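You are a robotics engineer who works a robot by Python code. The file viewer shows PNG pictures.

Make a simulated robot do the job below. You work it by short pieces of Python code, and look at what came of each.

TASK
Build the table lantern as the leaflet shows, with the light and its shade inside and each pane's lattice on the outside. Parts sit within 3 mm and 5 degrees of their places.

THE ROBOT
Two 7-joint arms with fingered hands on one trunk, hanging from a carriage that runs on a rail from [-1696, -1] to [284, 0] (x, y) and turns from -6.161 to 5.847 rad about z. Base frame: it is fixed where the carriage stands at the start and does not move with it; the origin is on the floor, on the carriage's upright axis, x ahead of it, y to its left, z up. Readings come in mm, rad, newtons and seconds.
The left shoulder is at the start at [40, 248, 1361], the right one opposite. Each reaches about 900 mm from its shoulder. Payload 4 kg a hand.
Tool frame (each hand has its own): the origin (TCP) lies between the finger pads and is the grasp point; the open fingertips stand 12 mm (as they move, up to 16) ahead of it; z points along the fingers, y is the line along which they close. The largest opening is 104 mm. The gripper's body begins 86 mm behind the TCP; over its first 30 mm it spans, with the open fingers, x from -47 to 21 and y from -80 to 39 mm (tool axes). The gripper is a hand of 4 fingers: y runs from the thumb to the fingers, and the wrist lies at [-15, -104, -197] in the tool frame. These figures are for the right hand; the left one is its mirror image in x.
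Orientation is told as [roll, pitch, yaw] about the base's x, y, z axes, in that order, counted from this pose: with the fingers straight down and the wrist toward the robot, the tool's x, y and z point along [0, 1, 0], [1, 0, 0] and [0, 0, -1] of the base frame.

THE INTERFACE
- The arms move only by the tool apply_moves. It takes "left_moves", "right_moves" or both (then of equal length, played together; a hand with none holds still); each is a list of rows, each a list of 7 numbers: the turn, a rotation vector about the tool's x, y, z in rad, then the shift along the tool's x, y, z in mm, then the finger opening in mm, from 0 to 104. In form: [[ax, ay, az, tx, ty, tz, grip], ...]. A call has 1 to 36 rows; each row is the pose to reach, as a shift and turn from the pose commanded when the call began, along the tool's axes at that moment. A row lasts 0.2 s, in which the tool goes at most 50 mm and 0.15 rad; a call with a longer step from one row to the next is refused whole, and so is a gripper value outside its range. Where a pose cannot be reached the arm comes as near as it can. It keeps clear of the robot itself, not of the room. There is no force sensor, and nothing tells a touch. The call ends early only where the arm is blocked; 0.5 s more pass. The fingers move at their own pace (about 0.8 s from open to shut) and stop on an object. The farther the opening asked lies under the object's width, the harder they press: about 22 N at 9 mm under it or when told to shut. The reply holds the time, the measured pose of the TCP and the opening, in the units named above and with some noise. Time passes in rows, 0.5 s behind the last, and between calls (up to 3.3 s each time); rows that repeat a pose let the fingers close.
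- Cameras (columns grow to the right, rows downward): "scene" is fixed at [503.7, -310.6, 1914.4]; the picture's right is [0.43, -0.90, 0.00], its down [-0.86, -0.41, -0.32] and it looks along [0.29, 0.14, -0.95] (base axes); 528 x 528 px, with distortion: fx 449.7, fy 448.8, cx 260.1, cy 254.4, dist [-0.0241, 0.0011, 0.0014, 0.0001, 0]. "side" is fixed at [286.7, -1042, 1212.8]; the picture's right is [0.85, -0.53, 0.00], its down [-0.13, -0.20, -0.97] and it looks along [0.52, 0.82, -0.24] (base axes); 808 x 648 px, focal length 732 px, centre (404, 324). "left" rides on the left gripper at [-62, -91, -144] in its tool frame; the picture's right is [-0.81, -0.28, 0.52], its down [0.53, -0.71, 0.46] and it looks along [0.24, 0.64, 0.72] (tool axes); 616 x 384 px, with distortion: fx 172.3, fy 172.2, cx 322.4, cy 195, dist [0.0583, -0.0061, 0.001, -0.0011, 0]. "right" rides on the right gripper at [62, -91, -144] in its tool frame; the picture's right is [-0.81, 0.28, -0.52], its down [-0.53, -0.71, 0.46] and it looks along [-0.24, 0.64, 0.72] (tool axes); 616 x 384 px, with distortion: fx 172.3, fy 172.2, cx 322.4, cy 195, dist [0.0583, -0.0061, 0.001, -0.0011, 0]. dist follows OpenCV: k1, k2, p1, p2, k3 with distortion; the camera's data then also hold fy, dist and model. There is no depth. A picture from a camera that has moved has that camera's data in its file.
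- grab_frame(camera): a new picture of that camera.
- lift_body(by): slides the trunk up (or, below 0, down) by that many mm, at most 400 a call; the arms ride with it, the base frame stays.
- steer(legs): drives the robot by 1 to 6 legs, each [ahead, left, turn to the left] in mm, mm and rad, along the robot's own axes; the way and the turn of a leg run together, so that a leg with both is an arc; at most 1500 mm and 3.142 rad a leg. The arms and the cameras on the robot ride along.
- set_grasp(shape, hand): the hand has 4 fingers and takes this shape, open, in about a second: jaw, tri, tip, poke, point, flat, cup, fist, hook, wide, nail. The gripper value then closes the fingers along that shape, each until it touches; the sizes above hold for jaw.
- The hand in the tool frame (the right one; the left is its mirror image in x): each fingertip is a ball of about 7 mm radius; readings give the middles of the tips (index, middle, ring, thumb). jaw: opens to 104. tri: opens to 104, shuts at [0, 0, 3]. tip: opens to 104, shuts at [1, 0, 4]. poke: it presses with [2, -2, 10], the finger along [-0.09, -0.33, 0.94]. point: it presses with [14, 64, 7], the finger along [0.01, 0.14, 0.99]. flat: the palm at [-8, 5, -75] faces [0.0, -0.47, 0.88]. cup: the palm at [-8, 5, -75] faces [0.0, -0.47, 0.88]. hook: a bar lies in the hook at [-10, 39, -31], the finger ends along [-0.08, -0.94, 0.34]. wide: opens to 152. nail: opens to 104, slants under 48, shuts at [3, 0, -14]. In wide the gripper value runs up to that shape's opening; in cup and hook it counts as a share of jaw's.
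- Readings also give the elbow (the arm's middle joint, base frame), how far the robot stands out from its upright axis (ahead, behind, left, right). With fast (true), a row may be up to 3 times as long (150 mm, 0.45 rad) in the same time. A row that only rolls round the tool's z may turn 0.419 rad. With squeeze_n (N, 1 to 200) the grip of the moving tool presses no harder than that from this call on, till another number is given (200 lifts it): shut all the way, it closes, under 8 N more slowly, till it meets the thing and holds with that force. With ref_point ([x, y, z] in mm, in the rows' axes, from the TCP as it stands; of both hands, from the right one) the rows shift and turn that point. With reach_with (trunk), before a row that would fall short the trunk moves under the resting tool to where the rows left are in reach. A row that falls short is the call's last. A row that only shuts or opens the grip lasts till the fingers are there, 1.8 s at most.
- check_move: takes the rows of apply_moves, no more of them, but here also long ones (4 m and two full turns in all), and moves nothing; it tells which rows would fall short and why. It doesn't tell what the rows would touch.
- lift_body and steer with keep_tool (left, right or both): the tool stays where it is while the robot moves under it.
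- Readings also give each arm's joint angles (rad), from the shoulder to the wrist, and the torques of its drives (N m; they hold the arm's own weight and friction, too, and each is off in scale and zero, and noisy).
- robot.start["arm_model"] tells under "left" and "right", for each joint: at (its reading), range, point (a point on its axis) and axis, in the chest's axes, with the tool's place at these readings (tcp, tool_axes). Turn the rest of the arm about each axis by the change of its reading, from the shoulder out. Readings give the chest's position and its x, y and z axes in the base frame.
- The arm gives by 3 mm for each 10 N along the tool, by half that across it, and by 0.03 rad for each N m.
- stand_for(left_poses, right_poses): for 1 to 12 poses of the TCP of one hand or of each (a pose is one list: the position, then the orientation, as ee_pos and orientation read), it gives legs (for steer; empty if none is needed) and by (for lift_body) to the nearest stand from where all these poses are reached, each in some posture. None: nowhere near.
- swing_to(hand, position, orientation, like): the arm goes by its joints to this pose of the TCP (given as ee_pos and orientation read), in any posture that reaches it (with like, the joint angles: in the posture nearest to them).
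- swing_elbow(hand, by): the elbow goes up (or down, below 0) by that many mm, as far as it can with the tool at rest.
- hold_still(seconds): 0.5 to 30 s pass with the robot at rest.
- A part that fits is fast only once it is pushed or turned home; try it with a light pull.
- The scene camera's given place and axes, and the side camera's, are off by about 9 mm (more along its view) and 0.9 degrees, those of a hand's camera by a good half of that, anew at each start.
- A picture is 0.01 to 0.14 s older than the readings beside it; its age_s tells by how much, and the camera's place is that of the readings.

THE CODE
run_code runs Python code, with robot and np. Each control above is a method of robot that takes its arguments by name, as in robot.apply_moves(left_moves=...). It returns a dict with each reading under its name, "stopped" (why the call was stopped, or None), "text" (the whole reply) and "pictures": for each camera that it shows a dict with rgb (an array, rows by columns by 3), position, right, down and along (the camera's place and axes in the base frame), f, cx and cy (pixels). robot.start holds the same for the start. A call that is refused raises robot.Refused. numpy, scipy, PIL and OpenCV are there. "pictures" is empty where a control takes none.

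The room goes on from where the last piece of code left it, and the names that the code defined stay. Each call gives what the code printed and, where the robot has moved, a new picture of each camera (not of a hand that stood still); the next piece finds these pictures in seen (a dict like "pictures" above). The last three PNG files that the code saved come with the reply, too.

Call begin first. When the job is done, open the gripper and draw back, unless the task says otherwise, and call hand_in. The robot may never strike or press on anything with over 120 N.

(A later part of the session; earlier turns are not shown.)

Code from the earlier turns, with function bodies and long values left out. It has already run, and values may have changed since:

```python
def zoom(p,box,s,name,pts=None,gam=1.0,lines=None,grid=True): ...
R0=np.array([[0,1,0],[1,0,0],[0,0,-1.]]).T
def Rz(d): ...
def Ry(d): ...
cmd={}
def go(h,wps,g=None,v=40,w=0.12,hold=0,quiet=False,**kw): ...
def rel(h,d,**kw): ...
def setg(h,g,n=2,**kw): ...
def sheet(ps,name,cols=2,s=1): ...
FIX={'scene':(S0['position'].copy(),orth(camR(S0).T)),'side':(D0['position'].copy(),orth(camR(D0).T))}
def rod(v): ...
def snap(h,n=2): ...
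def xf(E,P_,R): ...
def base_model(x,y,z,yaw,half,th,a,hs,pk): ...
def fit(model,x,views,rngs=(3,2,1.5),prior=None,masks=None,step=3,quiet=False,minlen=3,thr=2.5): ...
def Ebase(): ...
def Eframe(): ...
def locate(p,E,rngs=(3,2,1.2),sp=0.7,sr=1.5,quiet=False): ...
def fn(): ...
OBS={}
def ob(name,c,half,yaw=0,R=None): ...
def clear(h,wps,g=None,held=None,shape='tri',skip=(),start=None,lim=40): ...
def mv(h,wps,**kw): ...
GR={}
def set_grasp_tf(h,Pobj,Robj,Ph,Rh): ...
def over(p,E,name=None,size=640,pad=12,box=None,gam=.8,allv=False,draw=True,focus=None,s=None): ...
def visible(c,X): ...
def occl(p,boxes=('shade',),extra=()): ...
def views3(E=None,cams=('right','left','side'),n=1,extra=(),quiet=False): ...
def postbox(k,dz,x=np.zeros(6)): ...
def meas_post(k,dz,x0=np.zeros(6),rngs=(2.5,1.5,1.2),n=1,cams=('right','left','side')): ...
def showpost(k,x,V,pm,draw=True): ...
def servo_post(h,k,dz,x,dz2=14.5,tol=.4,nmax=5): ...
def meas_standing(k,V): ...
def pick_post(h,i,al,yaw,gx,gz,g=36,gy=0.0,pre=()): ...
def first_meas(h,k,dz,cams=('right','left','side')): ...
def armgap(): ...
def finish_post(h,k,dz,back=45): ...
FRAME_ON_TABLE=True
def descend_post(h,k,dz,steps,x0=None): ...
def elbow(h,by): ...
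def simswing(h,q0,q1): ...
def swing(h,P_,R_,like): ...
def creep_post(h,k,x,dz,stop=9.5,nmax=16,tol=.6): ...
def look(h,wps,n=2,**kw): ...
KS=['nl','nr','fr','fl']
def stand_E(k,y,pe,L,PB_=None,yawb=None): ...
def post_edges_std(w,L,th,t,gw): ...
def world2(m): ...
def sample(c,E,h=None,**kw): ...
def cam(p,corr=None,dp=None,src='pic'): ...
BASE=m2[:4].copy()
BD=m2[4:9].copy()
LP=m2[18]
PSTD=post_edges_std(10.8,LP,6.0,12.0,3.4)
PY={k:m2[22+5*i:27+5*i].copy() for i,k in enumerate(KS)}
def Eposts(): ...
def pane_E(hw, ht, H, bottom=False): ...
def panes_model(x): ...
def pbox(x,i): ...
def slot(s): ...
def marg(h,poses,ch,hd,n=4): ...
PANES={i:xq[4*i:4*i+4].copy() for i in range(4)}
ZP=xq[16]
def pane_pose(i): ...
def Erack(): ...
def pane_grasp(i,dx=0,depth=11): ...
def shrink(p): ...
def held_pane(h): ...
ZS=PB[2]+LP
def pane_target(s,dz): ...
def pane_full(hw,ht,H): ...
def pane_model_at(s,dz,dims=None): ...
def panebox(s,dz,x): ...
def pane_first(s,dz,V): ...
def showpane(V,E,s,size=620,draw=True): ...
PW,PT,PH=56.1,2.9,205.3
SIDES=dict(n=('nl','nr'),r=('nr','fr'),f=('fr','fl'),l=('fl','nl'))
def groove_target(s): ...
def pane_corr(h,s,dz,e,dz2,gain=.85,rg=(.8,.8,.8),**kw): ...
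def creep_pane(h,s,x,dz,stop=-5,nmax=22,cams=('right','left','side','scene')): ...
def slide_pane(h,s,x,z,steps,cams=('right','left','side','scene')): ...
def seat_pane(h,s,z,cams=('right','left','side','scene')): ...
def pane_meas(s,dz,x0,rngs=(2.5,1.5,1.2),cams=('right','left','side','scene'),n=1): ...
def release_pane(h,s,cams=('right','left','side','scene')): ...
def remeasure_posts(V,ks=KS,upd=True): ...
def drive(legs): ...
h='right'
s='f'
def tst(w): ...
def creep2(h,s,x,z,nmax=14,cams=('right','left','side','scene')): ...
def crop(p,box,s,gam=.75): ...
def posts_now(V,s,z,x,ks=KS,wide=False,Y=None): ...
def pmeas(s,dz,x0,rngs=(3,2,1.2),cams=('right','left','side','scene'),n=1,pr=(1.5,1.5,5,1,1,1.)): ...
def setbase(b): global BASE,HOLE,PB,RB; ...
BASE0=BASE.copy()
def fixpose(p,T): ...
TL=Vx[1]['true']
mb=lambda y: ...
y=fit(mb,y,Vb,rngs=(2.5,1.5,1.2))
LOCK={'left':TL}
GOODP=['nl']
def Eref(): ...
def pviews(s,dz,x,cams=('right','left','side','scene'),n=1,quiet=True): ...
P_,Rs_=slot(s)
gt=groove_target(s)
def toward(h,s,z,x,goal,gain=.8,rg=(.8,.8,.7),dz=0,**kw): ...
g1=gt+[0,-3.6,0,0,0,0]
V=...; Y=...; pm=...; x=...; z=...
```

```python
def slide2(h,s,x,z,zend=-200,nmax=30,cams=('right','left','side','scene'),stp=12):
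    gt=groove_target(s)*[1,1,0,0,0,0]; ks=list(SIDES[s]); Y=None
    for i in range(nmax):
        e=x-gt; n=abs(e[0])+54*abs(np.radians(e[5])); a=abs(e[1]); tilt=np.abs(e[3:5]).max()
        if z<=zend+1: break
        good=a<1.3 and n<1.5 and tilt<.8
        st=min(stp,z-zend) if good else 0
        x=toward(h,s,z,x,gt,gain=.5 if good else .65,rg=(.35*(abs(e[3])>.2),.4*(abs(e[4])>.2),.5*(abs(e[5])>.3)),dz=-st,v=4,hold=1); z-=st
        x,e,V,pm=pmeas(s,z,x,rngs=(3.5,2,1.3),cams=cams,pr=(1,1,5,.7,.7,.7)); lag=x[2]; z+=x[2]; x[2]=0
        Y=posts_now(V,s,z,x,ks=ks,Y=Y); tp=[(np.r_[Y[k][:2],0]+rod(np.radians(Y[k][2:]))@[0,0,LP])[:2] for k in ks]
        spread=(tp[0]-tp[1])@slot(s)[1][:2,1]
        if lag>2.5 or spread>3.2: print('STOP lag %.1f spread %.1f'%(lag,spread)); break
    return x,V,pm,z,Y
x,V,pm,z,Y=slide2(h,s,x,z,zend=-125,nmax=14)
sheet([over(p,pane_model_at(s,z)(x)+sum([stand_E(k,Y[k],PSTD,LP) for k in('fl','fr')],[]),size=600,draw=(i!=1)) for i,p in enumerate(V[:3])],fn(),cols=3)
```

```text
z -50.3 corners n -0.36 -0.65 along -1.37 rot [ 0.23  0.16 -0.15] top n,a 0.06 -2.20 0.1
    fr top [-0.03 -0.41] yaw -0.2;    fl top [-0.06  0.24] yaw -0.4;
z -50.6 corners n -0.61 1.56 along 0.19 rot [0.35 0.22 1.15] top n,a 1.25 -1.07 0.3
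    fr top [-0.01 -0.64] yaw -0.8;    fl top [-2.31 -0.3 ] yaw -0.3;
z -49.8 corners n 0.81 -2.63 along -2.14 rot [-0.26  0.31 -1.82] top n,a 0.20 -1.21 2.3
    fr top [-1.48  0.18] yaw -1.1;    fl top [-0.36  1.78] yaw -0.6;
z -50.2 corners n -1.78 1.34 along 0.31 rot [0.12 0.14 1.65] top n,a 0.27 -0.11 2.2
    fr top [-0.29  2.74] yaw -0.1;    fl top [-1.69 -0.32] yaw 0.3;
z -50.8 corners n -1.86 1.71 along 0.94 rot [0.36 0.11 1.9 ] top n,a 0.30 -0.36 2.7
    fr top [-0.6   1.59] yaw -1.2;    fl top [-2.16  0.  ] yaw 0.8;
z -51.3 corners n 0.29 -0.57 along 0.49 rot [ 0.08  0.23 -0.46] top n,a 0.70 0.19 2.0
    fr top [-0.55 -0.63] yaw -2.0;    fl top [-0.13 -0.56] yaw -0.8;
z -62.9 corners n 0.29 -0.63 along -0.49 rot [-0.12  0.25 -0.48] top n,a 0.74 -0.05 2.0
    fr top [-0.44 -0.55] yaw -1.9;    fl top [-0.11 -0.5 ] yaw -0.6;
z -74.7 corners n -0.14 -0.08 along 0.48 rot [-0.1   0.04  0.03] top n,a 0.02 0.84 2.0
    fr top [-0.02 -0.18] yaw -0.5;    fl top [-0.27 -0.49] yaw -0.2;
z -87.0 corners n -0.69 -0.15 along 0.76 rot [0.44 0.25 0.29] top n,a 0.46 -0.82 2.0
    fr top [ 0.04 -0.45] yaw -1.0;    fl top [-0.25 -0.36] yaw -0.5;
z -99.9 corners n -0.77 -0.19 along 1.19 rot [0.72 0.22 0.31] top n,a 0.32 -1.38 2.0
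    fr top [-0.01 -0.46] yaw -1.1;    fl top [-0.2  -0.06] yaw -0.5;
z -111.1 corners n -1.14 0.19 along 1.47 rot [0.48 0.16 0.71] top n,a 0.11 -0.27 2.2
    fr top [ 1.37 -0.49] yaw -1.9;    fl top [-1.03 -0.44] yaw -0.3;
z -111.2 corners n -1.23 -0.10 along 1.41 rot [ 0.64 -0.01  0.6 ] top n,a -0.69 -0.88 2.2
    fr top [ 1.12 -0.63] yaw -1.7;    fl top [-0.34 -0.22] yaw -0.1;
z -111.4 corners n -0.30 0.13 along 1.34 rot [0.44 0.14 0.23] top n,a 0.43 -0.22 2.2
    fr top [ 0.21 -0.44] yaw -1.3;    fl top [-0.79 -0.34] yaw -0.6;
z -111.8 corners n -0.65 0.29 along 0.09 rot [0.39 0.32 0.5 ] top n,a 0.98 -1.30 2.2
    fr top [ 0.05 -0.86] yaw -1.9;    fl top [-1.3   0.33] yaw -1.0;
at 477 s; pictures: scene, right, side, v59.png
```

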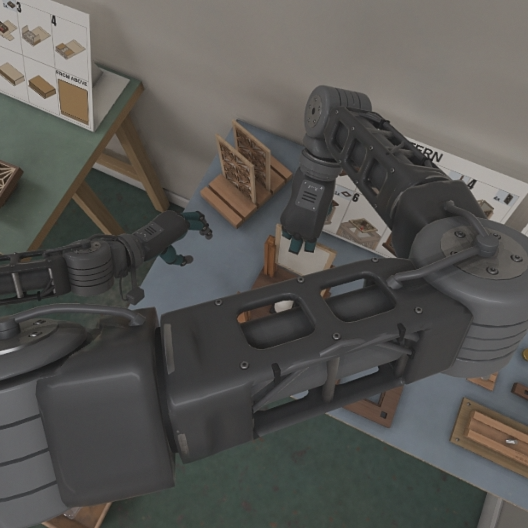

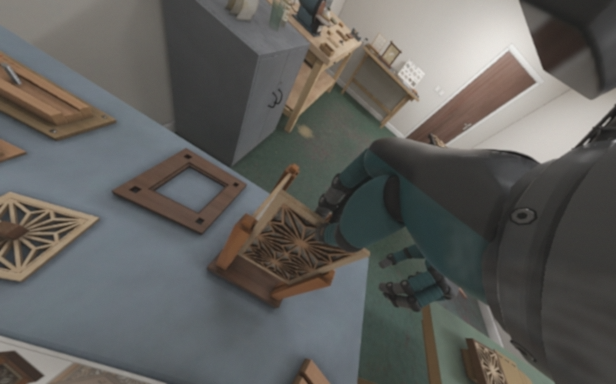

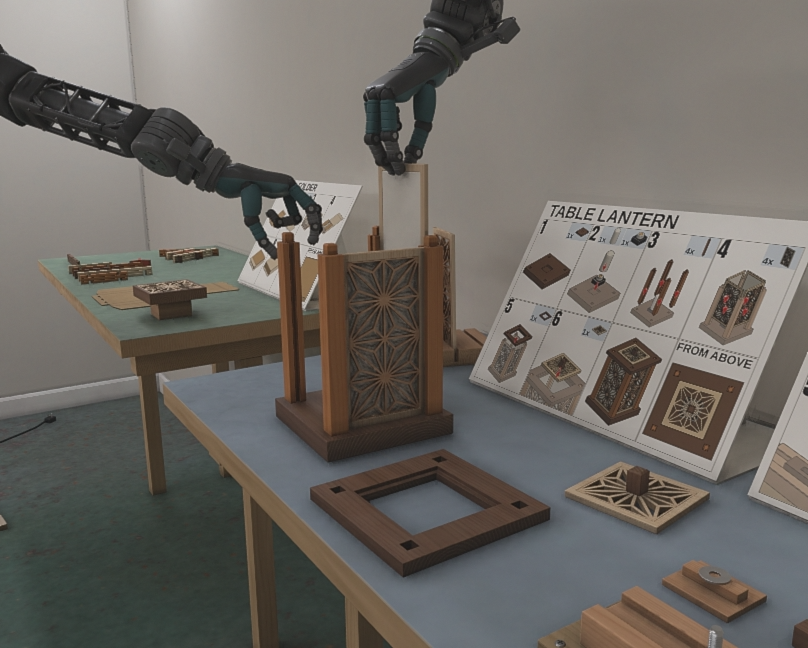

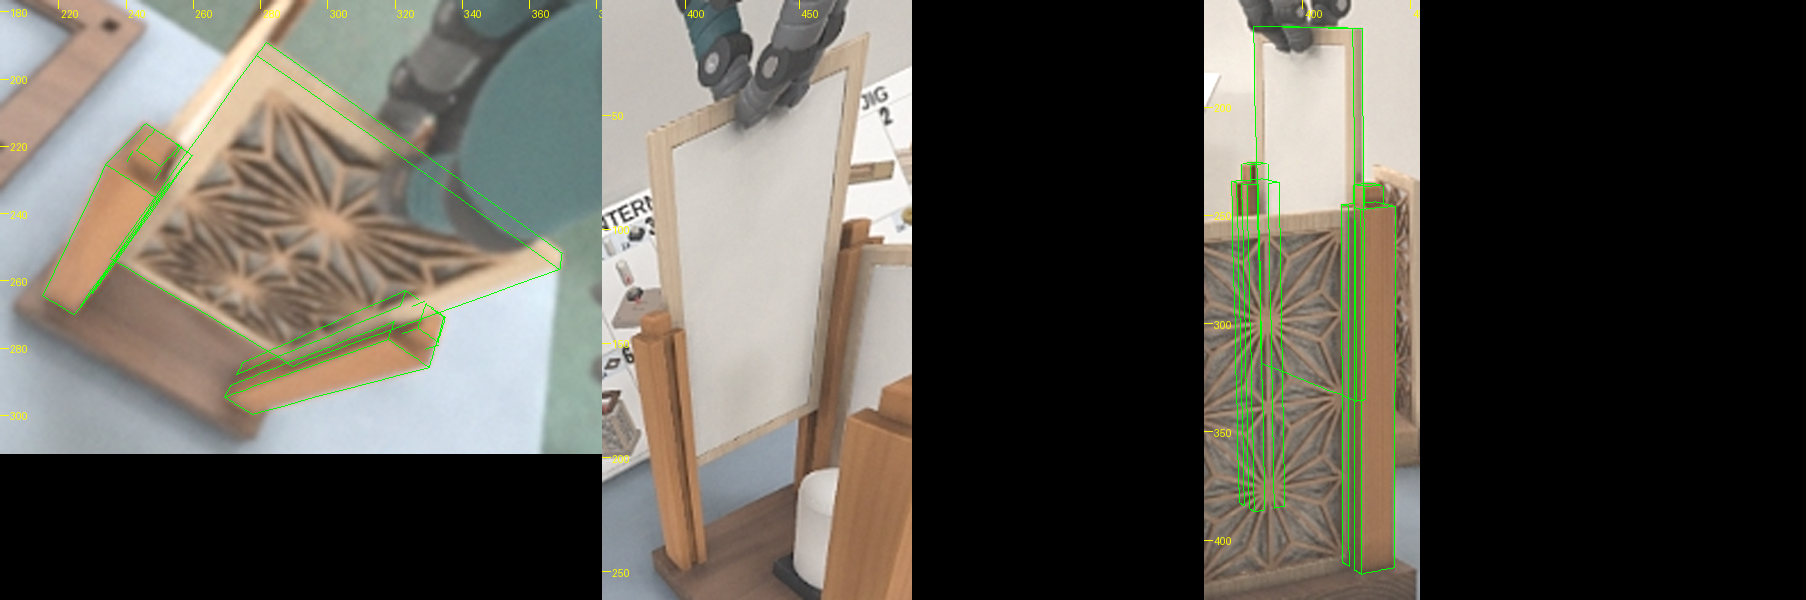

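```python
x,V,pm,z,Y=slide2(h,s,x,z,zend=-203,nmax=14)
sheet([over(p,pane_model_at(s,z)(x)+sum([stand_E(k,Y[k],PSTD,LP) for k in('fl','fr')],[]),size=600,draw=(i==2)) for i,p in enumerate(V[:3])],fn(),cols=3)
```

```text
z -123.0 corners n -0.03 0.75 along 1.39 rot [0.57 0.01 0.41] top n,a 0.40 -0.65 2.2
    fr top [ 0.63 -0.71] yaw -1.4;    fl top [-0.79  0.15] yaw -1.4;
z -122.6 corners n -0.24 0.21 along 0.28 rot [0.27 0.02 0.24] top n,a 0.04 -0.71 2.2
    fr top [ 0.03 -0.65] yaw -1.5;    fl top [-0.56 -0.04] yaw -1.0;
z -134.4 corners n 0.15 0.16 along 1.08 rot [0.26 0.1  0.01] top n,a 0.52 0.14 2.2
    fr top [ 0.1  -0.55] yaw -1.2;    fl top [-0.49  0.  ] yaw -0.8;
z -148.3 corners n -0.68 0.22 along 0.56 rot [ 0.14 -0.07  0.48] top n,a -0.47 0.07 2.2
    fr top [ 1.2  -0.91] yaw -2.3;    fl top [0.07 0.27] yaw -1.8;
z -158.1 corners n -0.32 0.04 along 0.21 rot [ 0.22 -0.01  0.19] top n,a -0.17 -0.58 2.2
    fr top [ 1.03 -0.63] yaw -1.7;    fl top [-0.35  0.42] yaw -1.0;
z -170.3 corners n -0.88 0.71 along -1.46 rot [ 0.2  -0.07  0.84] top n,a -0.32 -2.18 2.5
    fr top [ 0.98 -0.27] yaw -1.2;    fl top [-0.32  0.88] yaw -1.0;
z -170.5 corners n 0.30 0.62 along 0.17 rot [ 0.02 -0.08  0.17] top n,a 0.19 0.09 2.5
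    fr top [ 0.29 -0.53] yaw -1.9;    fl top [-0.35 -0.47] yaw -1.4;
z -182.2 corners n -0.63 0.94 along -1.15 rot [0.39 0.23 0.83] top n,a 0.98 -2.55 2.5
    fr top [ 0.12 -0.5 ] yaw -1.8;    fl top [-0.42  0.77] yaw -1.6;
z -194.5 corners n -0.52 0.70 along -1.55 rot [ 0.27 -0.12  0.65] top n,a -0.35 -2.52 2.2
    fr top [ 1.17 -0.67] yaw -2.3;    fl top [-0.09 -0.72] yaw -1.7;
z -194.8 corners n -0.05 0.41 along -2.04 rot [ 0.03 -0.27  0.25] top n,a -0.79 -2.15 1.3
    fr top [ 1.03 -1.16] yaw -2.9;    fl top [ 0.59 -0.86] yaw -2.1;
z -195.1 corners n -0.12 0.28 along 2.11 rot [-0.29  0.11  0.21] top n,a 0.47 3.16 1.3
    fr top [ 0.31 -1.39] yaw -1.9;    fl top [-0.31 -0.59] yaw -0.5;
z -195.2 corners n 0.42 -0.32 along 1.53 rot [-0.09  0.15 -0.39] top n,a 0.58 1.87 0.9
    fr top [ 0.17 -0.56] yaw -1.6;    fl top [ 0.04 -0.75] yaw -0.8;
z -194.1 corners n 0.21 0.52 along 0.94 rot [ 0.29 -0.22  0.16] top n,a -0.44 -0.10 0.9
    fr top [ 0.88 -0.76] yaw -2.1;    fl top [ 0.18 -0.29] yaw -2.0;
z -203.7 corners n 0.19 -0.17 along 0.47 rot [-0.04  0.27 -0.19] top n,a 0.97 0.62 1.7
    fr top [-0.34 -0.77] yaw -3.0;    fl top [-0.42 -0.68] yaw -1.5;
at 489 s; pictures: scene, right, side, v60.png
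```

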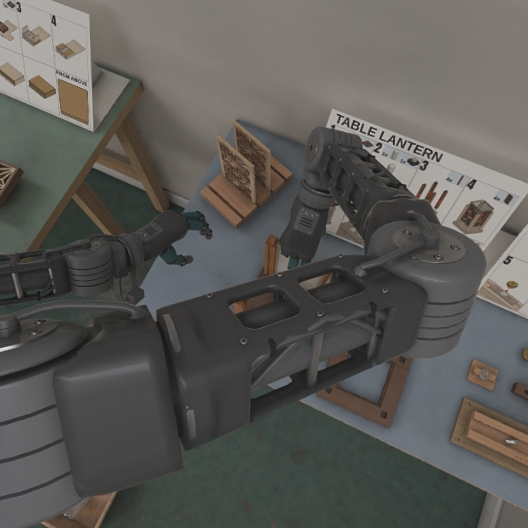

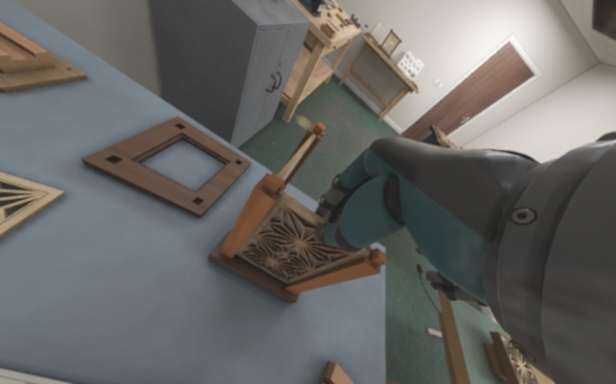

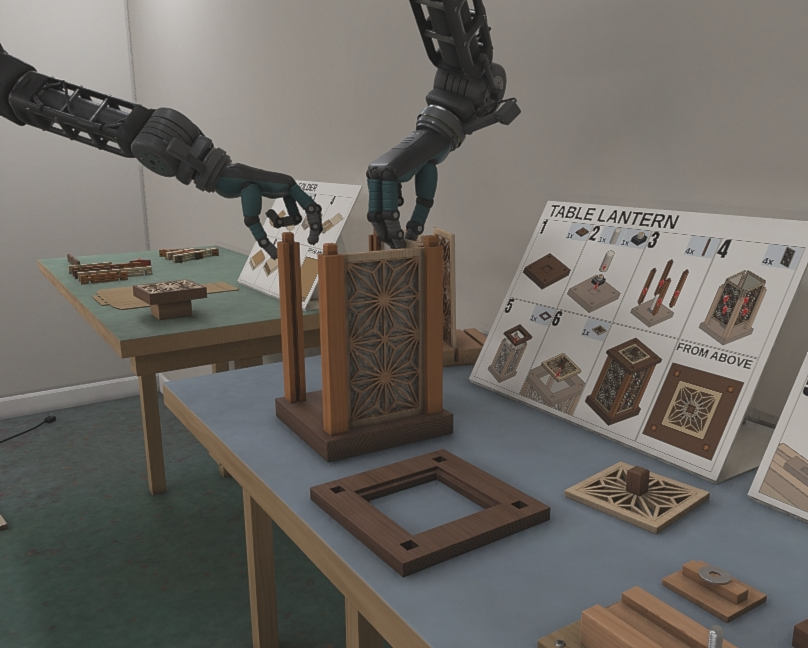

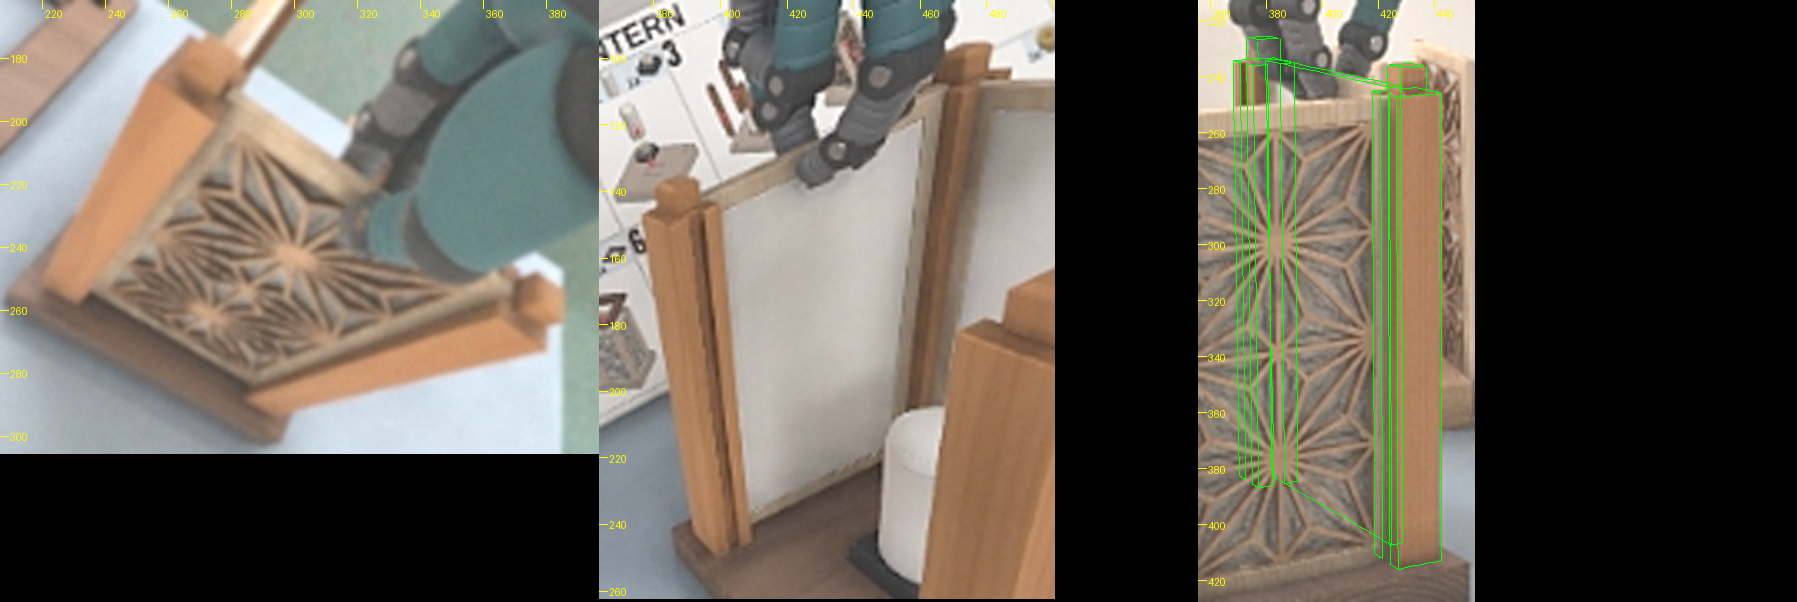

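```python
rel(h,[0,0,-3.8],v=1.5,hold=2,quiet=True)
x,e,V,pm=pane_meas(s,-LP,gt.copy(),rngs=(3,2,1.2))
if x[2]<1.8:
    setg(h,26,n=3); rel(h,[0,0,60],v=12,hold=1)
    x,e,V,pm=pane_meas(s,-LP,gt.copy(),rngs=(3,2,1.2),n=2)
    a_,b_=slot(s); ob('W_'+s,a_+[0,0,PH/2],(3,54,PH/2),R=b_)
    Y=posts_now(V,None,0,x)
    sheet([zoom(V[0],(200,170,400,330),4.5,None,gam=.7),zoom(V[1],(370,85,616,360),3,None,gam=.7)],fn(),cols=2)
```

```text
z -207.2 corners n 0.00 0.00 along -0.00 rot [ 0.  0. -0.]
right at [ 773.49 -272.64 1087.59] err [ 0.61 -0.76  1.81] [0.09 0.1  0.09] open 25.7 q [ 0.49  1.26 -1.14  1.34  1.8  -1.52 -2.67]
right at [ 773.49 -272.64 1147.59] err [-0.19 -0.46  1.81] [ 0.04 -0.13  0.15] open 25.7 q [ 0.51  1.39 -1.09  1.5   1.84 -1.57 -2.61]
z -207.2 corners n 0.00 0.00 along -0.00 rot [-0.  0. -0.]
    nl top [0.01 0.4 ] yaw -0.2;    nr top [-0.23  0.28] yaw -1.0;    fr top [-0.15 -0.58] yaw -0.7;    fl top [-0.41 -0.54] yaw -0.7;
at 493 s; pictures: scene, right, side, v61.png
```

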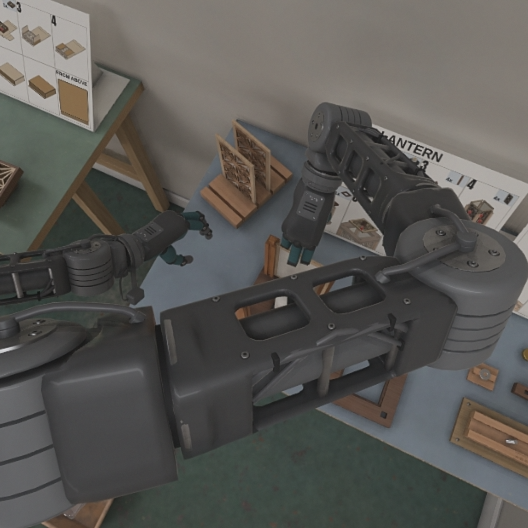

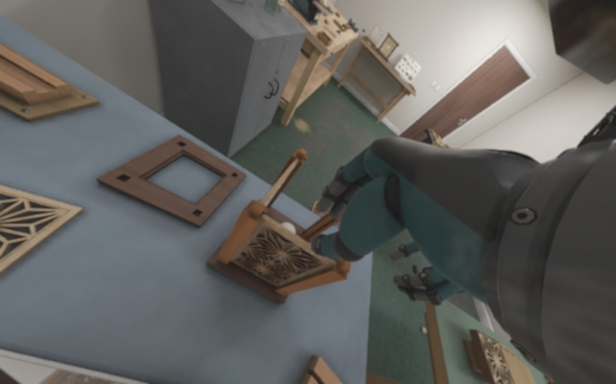

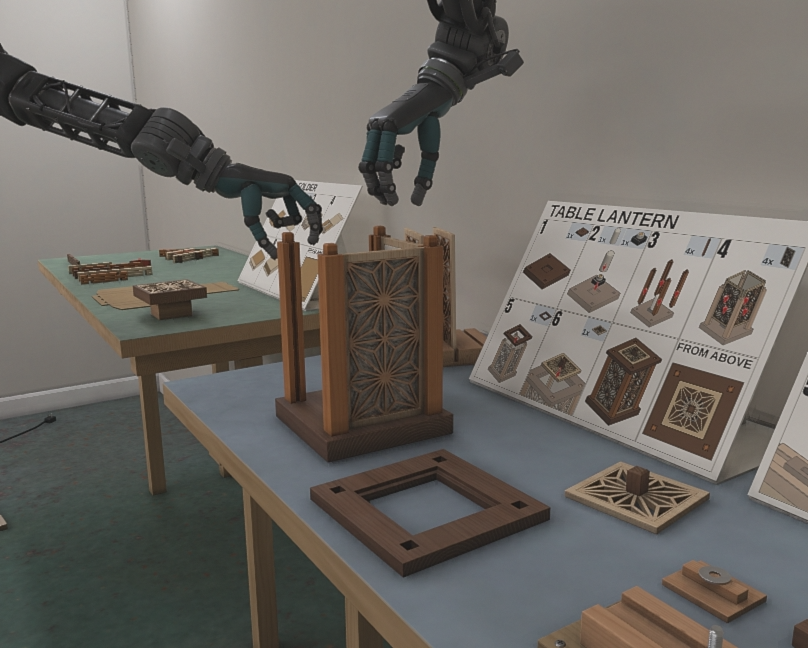

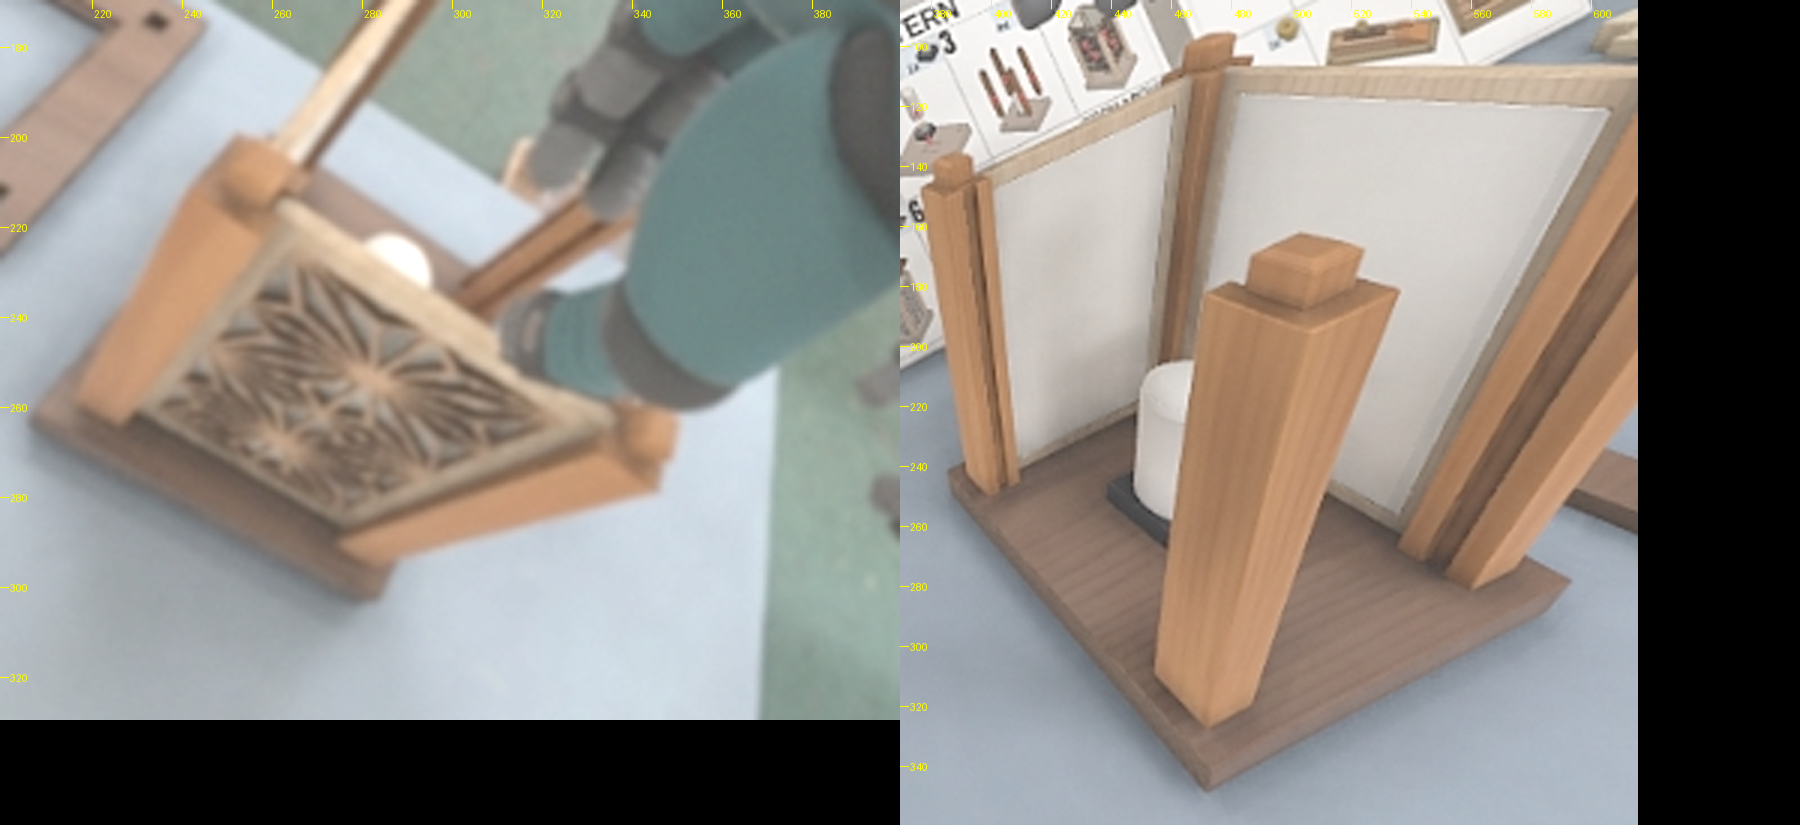

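```python
Vb=[shrink(occl(snap(c,3))) for c in('left','side')]; fixpose(Vb[0],TL)
mb=lambda y:base_model(y[0],y[1],BASE0[2],y[2],*BD)[:12]
y=fit(mb,BASE[[0,1,3]],Vb,rngs=(2.5,1.5,1.2)); print(y-BASE[[0,1,3]])
for s_ in 'fr':
    W_=OBS.pop('W_'+s_)
    x_,e_,V_,pm_=pmeas(s_,-LP,np.array([.1,.1,.5,.05,.05,.05]),pr=(.5,.3,5,.2,.3,.3),n=2)
    OBS['W_'+s_]=W_
print(posts_now(V_,None,0,x))
```

```text
fit [ 711.43 -270.19   -2.6 ] sd [0.03 0.06 0.03] n [164, 149] med 0.22
[ 0.08 -0.66 -0.03]
z -205.5 corners n -0.14 -0.12 along -0.56 rot [0.88 0.32 0.01] top n,a 1.02 -3.73 25.7
z -207.1 corners n -1.18 -1.42 along 0.10 rot [ 0.16  0.24 -0.13] top n,a -0.46 -0.48 25.7
    nl top [0.03 0.32] yaw -0.2;    nr top [-0.24  0.26] yaw -1.0;    fr top [-0.18 -0.61] yaw -0.7;    fl top [-0.43 -0.53] yaw -0.6;
{'nl': array([-0.21, -0.18, -0.13,  0.06, -0.2 ]), 'nr': array([-0.05,  0.34,  0.02, -0.05, -0.99]), 'fr': array([-0.05, -0.49,  0.03, -0.04, -0.7 ]), 'fl': array([-0.42, -0.39,  0.04, -0.  , -0.64])}
at 493 s; pictures: none, as the robot has not moved
```

```python
pm=pane_model_at('f',-LP); E=pm(np.zeros(6)); a_,b_=slot('f')
ftop=[np.r_[a_[:2],ZS]+b_@[0,u,v] for u in(-75,75) for v in(-20,15)]; fbot=[a_+b_@[0,u,v] for u in(-75,75) for v in(-10,20)]
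ims=[over(V_[2],E,size=600,focus=ftop,pad=4),over(V_[1],E,size=600,focus=ftop,pad=4),over(V_[0],E,size=600,focus=ftop,pad=4),over(V_[2],E,size=600,focus=ftop,pad=4,draw=False),over(V_[1],E,size=600,focus=fbot,pad=4),over(V_[0],E,size=600,focus=fbot,pad=4)]
sheet(ims,fn(),cols=3)
```

```text
at 493 s; pictures: v62.png
```

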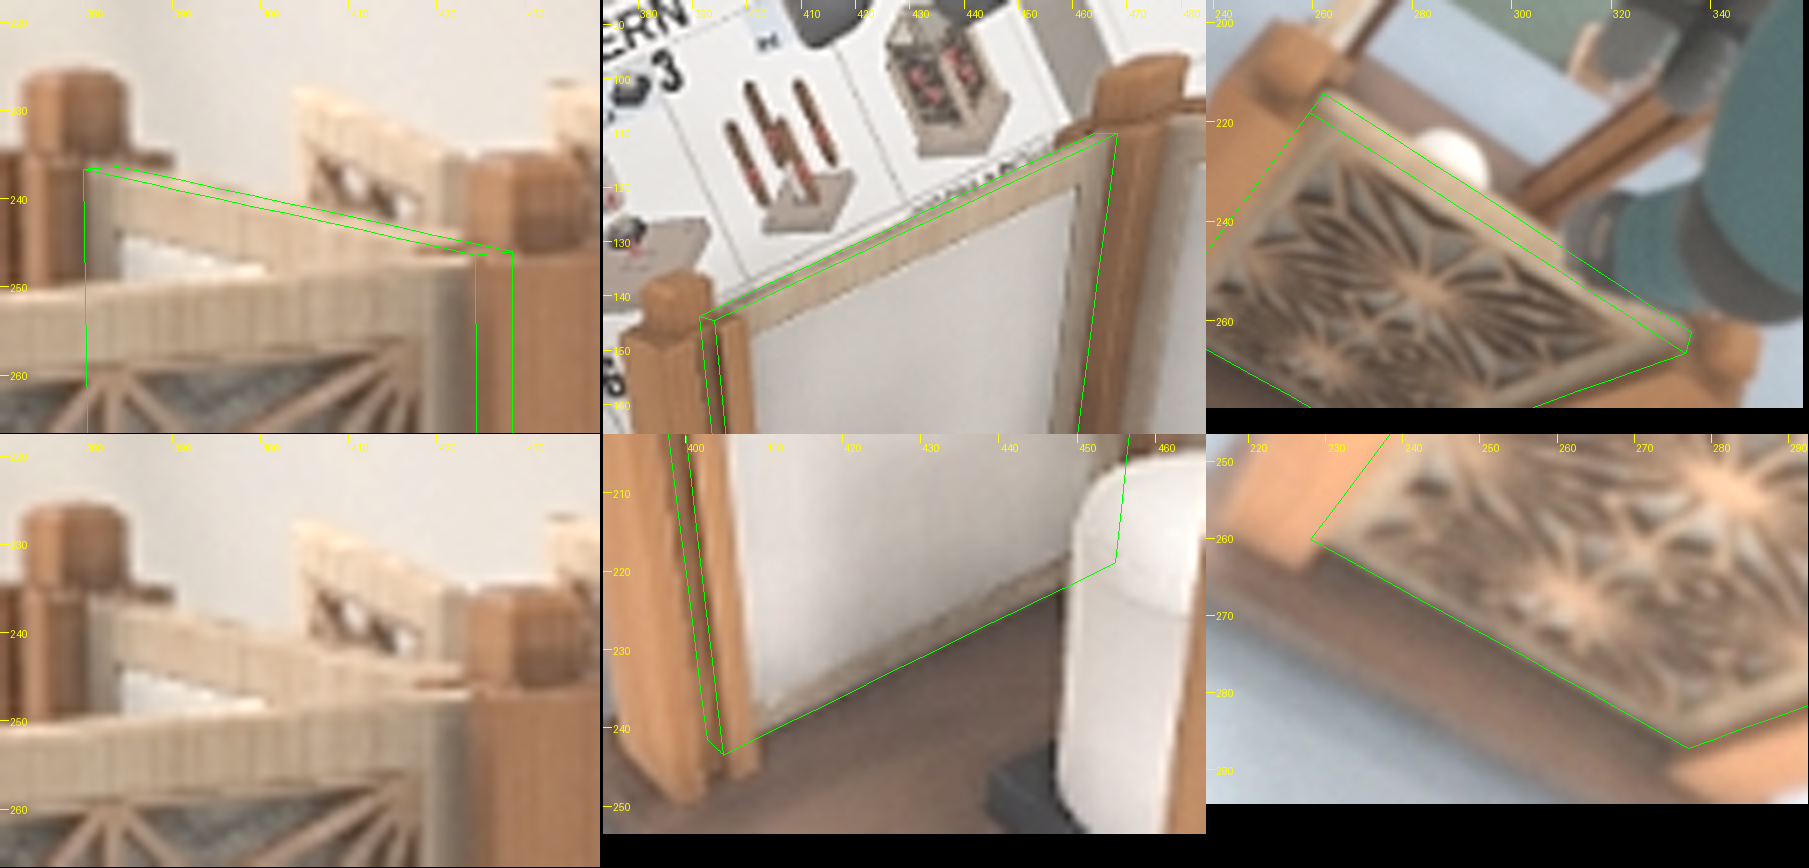

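```python
setbase([711.4,-269.85,BASE0[2],-2.6]); 
for k in KS: PY[k]=np.zeros(5)
GOODP=list(KS); LOCK={}
wl=[(np.array([690,60,1200.]),Rz(-5)@Ry(-14)@R0),(np.array([600,360,1290.]),Rz(0)@Ry(-10)@R0)]
clear('left',wl); mv('left',wl,v=35)
Pg,Rg=pane_grasp(2,1,3.5)
w=[(cmd[h][0]+[0,0,90],cmd[h][1]),(np.array([830,-220,1260.]),Rz(140)@R0),(np.array([900,-150,1260.]),Rz(70)@R0),(np.array([960,-70,1210.]),Rz(10)@R0),(Pg+[0,0,70],Rg),(Pg+[0,0,30],Rg)]
clear(h,w); print(tst(w))
```

```text
clear: []
left at [ 600.  360. 1290.] err [-1.5 -1.8 -1. ] [-0.11 -0.2  -0.02] open 43.8 q [ 1.05  1.04 -1.44  2.2   0.59 -0.83  0.84]
clear: [(('hand', 'W_2'), (21.0, [986.0, -63.0, 1100.0])), (('hand', 'W_1'), (28.9, [986.0, -63.0, 1100.0]))]
right hand would fall short: row 14, 15, 16 (row 14: the arm is stretched; short by 23.0 mm and 3.613 rad; another posture of the arm reaches the last pose; with reach_with the robot looks for a place from which the rows are in reach)
at 497 s; pictures: scene, left, side
```

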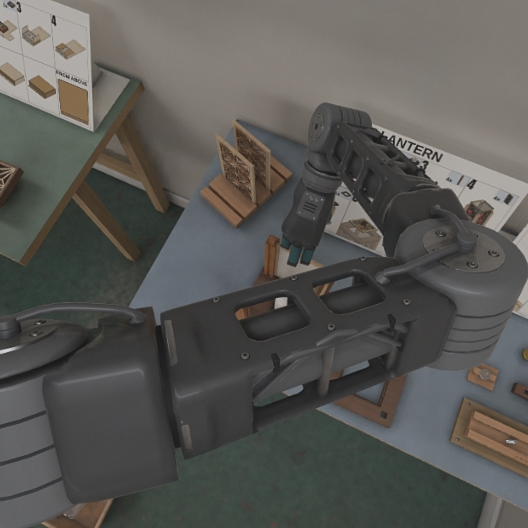

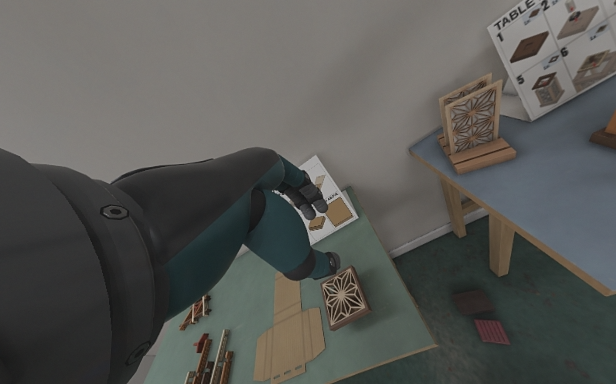

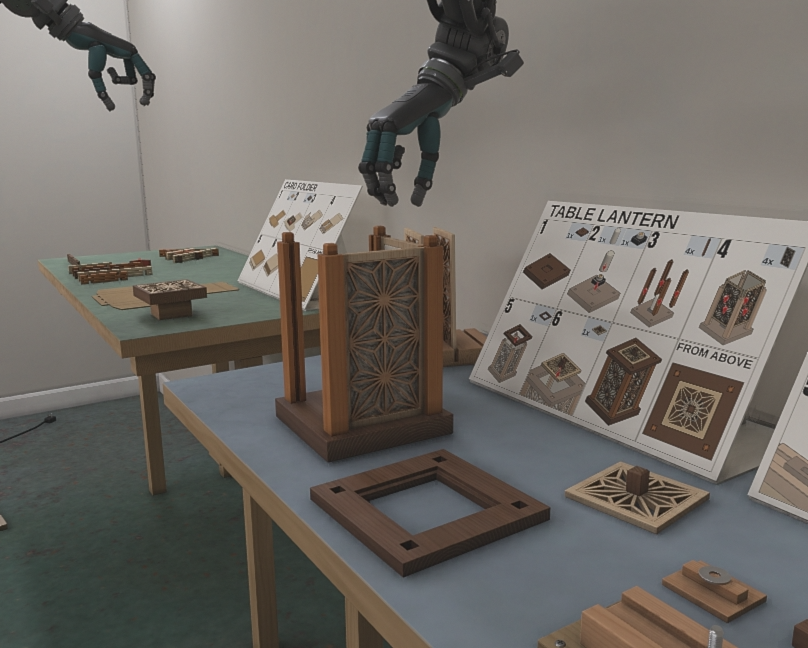

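```python
mv(h,w[:3],v=35); mv(h,w[3:],v=30,g=24,hold=2)
p=shrink(occl(snap(h,1))); T=locate(p,Erack())
sheet([over(p,Erack(),size=700)],fn(),cols=1)
```

```text
right at [ 900. -150. 1260.] err [-1.   0.3  2.7] [ 0.09  0.09 -0.16] open 25.7 q [ 0.51  1.63 -0.94  1.77  2.04 -0.61 -0.81]
right at [ 985.58  -62.83 1099.85] err [ 0.12 -3.77  1.25] [-0.24  0.02  0.16] open 25.1 q [ 0.59  0.86 -0.96  1.36  0.35 -1.17  1.56]
true-cmd [ 0.07 -2.38  0.03] [-4.95 -2.15  2.  ] meas-cmd [ 0.19 -2.68  1.26] n 164 med 0.38
at 505 s; pictures: scene, right, side, v63.png
```

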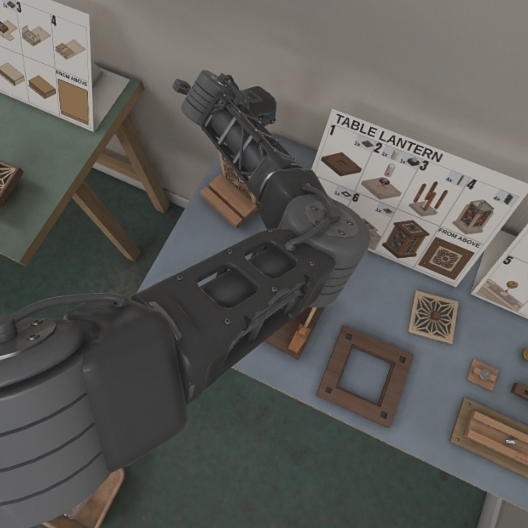

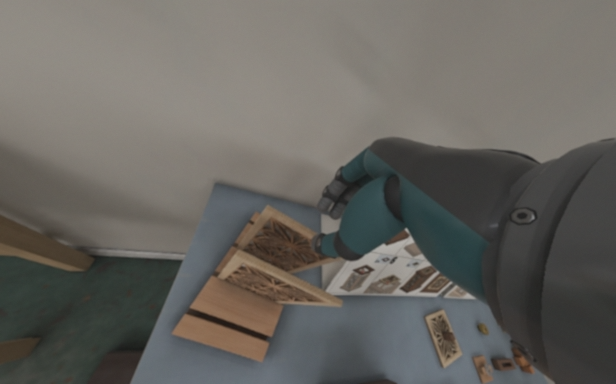

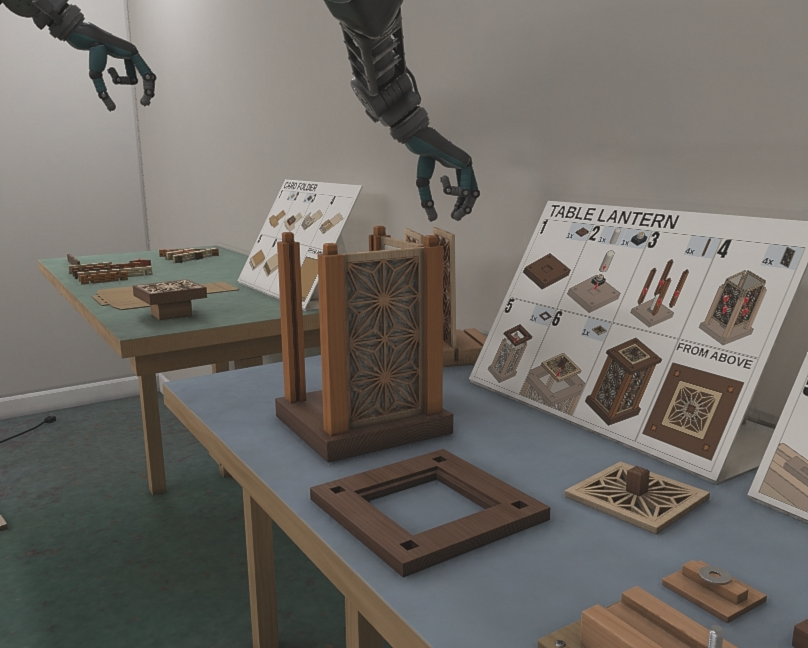

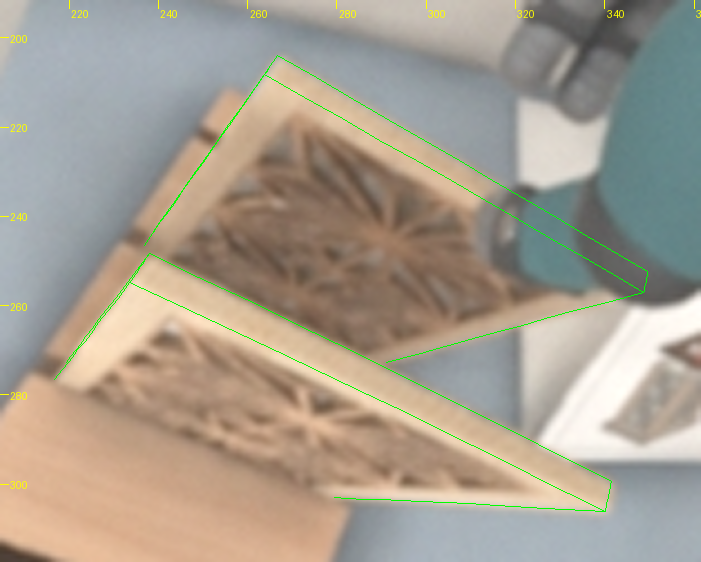

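```python
e=T[0]-cmd[h][0]
go(h,[(Pg-e,Rg)],v=6,hold=2)
p=shrink(occl(snap(h,1))); T=locate(p,Erack()); print('true-goal',T[0]-Pg)
d=Pg-T[0]
if np.linalg.norm(d)>1.0:
    rel(h,d*.7,v=2,hold=2); p=shrink(occl(snap(h,1))); T=locate(p,Erack()); print('true-goal',T[0]-Pg)
setg(h,12,n=2,squeeze_n=200); r=setg(h,1,n=5); print(r[h+'_opening'],r[h+'_fingertips'])
rel(h,[0,0,3],v=2,hold=1,quiet=True)
for i in range(6):
    r=rel(h,[0,0,.5*(-1)**i],hold=4,quiet=True); print(r[h+'_opening'],r[h+'_fingertips'])
```

```text
right at [ 985.51  -60.44 1069.81] err [-0.71 -0.36  2.59] [-0.13 -0.02  0.16] open 25.1 q [ 0.58  0.81 -0.97  1.27  0.31 -1.11  1.57]
true-cmd [-1.08 -0.92  1.67] [-4.56 -2.42  3.62] meas-cmd [-0.47 -0.56  2.53] n 181 med 0.31
true-goal [-1.15  1.46  1.63]
right at [ 986.31  -61.47 1068.67] err [-0.41  0.67  4.63] [-0.24  0.02  0.16] open 25.1 q [ 0.58  0.81 -0.97  1.27  0.31 -1.11  1.57]
true-cmd [-1.6  -0.47  2.61] [-5.09 -1.93  2.86] meas-cmd [-0.04  0.65  3.9 ] n 182 med 0.32
true-goal [-0.87  0.89  1.44]
right at [ 986.31  -61.47 1068.67] err [-0.41  0.77  4.73] [-0.15 -0.07  0.16] open 12.1 q [ 0.58  0.81 -0.97  1.27  0.31 -1.11  1.57]
right at [ 986.31  -61.47 1068.67] err [-0.21  0.77  4.73] [-0.15 -0.07  0.16] open 2.8 q [ 0.58  0.81 -0.97  1.27  0.3  -1.11  1.57]
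2.8 [[8.9, 5.9, 4.2], [-13.4, 6.5, 3.2], [-24.8, -7.1, -62.9], [-0.2, -9.1, 1.9]]
2.1 [[6.7, 6.1, 3.5], [-8.9, 6.4, 2.9], [-25.8, -4.1, -66.1], [-0.8, -8.9, 2.8]]
2.6 [[6.7, 6.1, 3.5], [-10.5, 6.2, 2.9], [-25.8, -4.1, -66.1], [-1.9, -8.5, 2.5]]
2.4 [[7.4, 6.1, 3.3], [-9.4, 6.3, 2.8], [-25.8, -4.1, -66.1], [-2.7, -8.6, 1.3]]
2.5 [[7.4, 6.1, 3.3], [-11.1, 5.7, 2.4], [-25.8, -4.1, -66.1], [-2.7, -8.6, 1.3]]
1.7 [[7.4, 6.1, 3.3], [-7.7, 5.4, 3.2], [-25.8, -4.1, -66.1], [-2.5, -9.1, 2.8]]
1.4 [[9.0, 5.5, 3.5], [-7.7, 5.4, 3.2], [-25.8, -4.1, -66.1], [-1.0, -9.0, 2.6]]
at 519 s; pictures: scene, right, side
```

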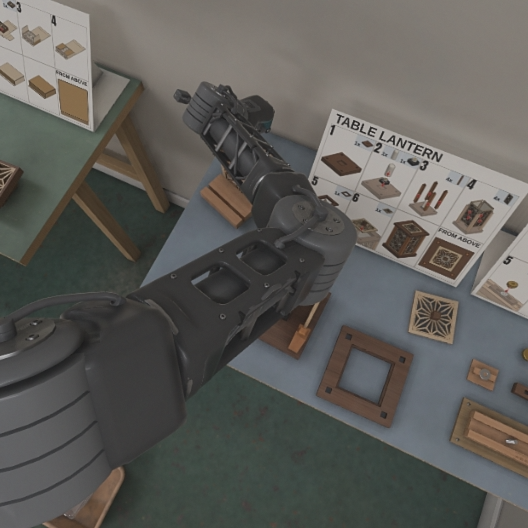

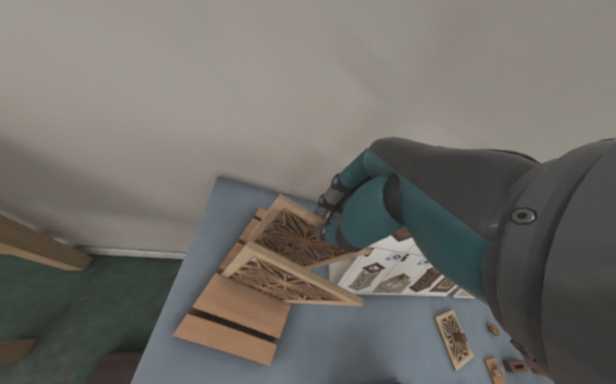

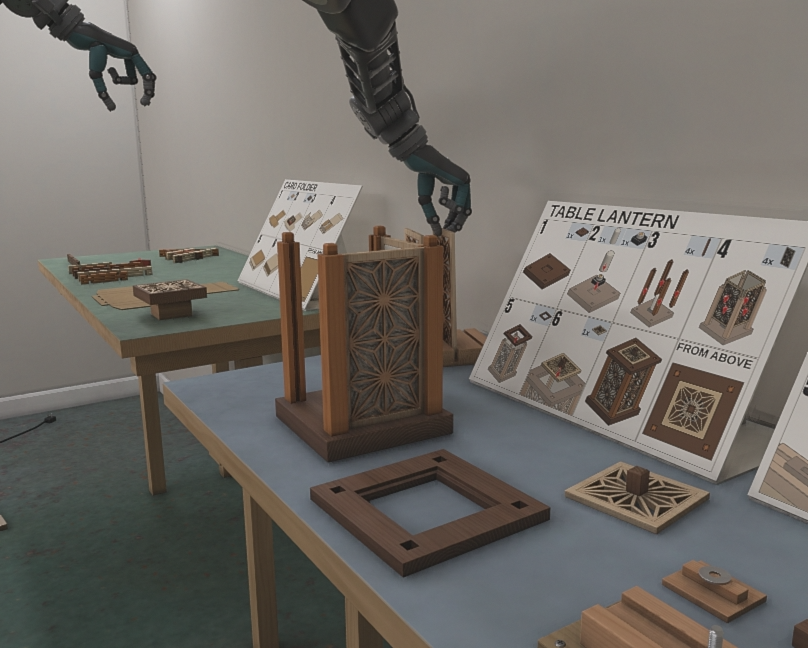

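```python
set_grasp_tf(h,np.array([*(Pg[:2]+Rz(-19.3)[:2,:2]@[-1,0]),ZP]),Rz(-19.3),*T); print(GR[h][0])
Wsave=OBS.pop('W_2'); Psave=PANES.pop(2)
rel(h,[0,0,12],v=3,hold=1,quiet=True); rel(h,[0,0,22],v=6,hold=1,quiet=True)
def inhand(h,x0=np.array([.1,.1,.1,.05,.05,.05]),rngs=(3,2,1.2)):
    p=snap(h,2); p=occl(p); p['obox']=[]; p['dp']=np.zeros(6); Ph,Rh=p['pic']; t,G=GR[h]; P0=Ph+Rh@t; Ro=Rh@G
    m=lambda x:xf(pane_full(PW,PT,PH),P0+Ro@x[:3]-Ro@rod(np.radians(x[3:6]))@[0,0,PH],Ro@rod(np.radians(x[3:6])))
    x=fit(m,x0,[p],rngs=rngs,quiet=True,prior=np.array([3,3,1,3,3,5])); return x,p,m
xh=np.array([.1,.1,.1,.05,.05,.05])
for i in range(8):
    r=rel(h,[0,0,1.5*(-1)**i],hold=6,quiet=True); xh,p,m=inhand(h,xh); print(r[h+'_opening'],xh,r[h+'_fingertips'][:2],r[h+'_fingertips'][3])
sheet([over(p,m(xh),size=700)],fn(),cols=1)
```

```text
[-0.56  0.12 -2.06]
2.4 [ 3.42 -1.51 -1.5   0.53  1.28  0.6 ] [[9.2, 7.2, 3.2], [-11.4, 5.0, 2.8]] [0.9, -8.6, 2.4]
2.4 [ 4.   -1.47 -2.86  0.61  1.1   0.12] [[9.2, 7.2, 3.2], [-12.2, 4.7, 3.3]] [-0.9, -8.9, 2.2]
2.2 [ 4.48 -2.01 -3.94  0.61  1.46  0.04] [[8.4, 7.2, 4.4], [-12.5, 5.7, 3.2]] [-0.9, -8.9, 2.2]
3.0 [ 4.71 -3.17 -3.73  0.23  2.13  0.2 ] [[8.4, 7.2, 4.4], [-13.7, 5.0, 2.9]] [-2.0, -9.2, 1.8]
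1.8 [ 6.4   1.17 -4.54 -2.38  2.63 -0.09] [[9.1, 4.9, 2.4], [-8.1, 7.8, 4.9]] [-2.0, -9.2, 1.8]
1.8 [ 6.88  2.27 -4.21 -1.93  2.28 -0.34] [[9.1, 4.9, 2.4], [-6.6, 6.2, 2.3]] [-1.3, -9.2, 1.3]
1.9 [ 8.41  2.63 -5.44 -2.1   2.77 -0.55] [[10.5, 5.6, 2.8], [-6.6, 6.2, 2.3]] [-0.7, -9.3, 2.6]
1.1 [ 9.14 -0.93 -6.37 -0.92  3.14  0.36] [[8.4, 8.1, 4.0], [-9.2, 5.1, 2.3]] [1.2, -9.2, 3.6]
at 533 s; pictures: scene, right, side, v64.png
```

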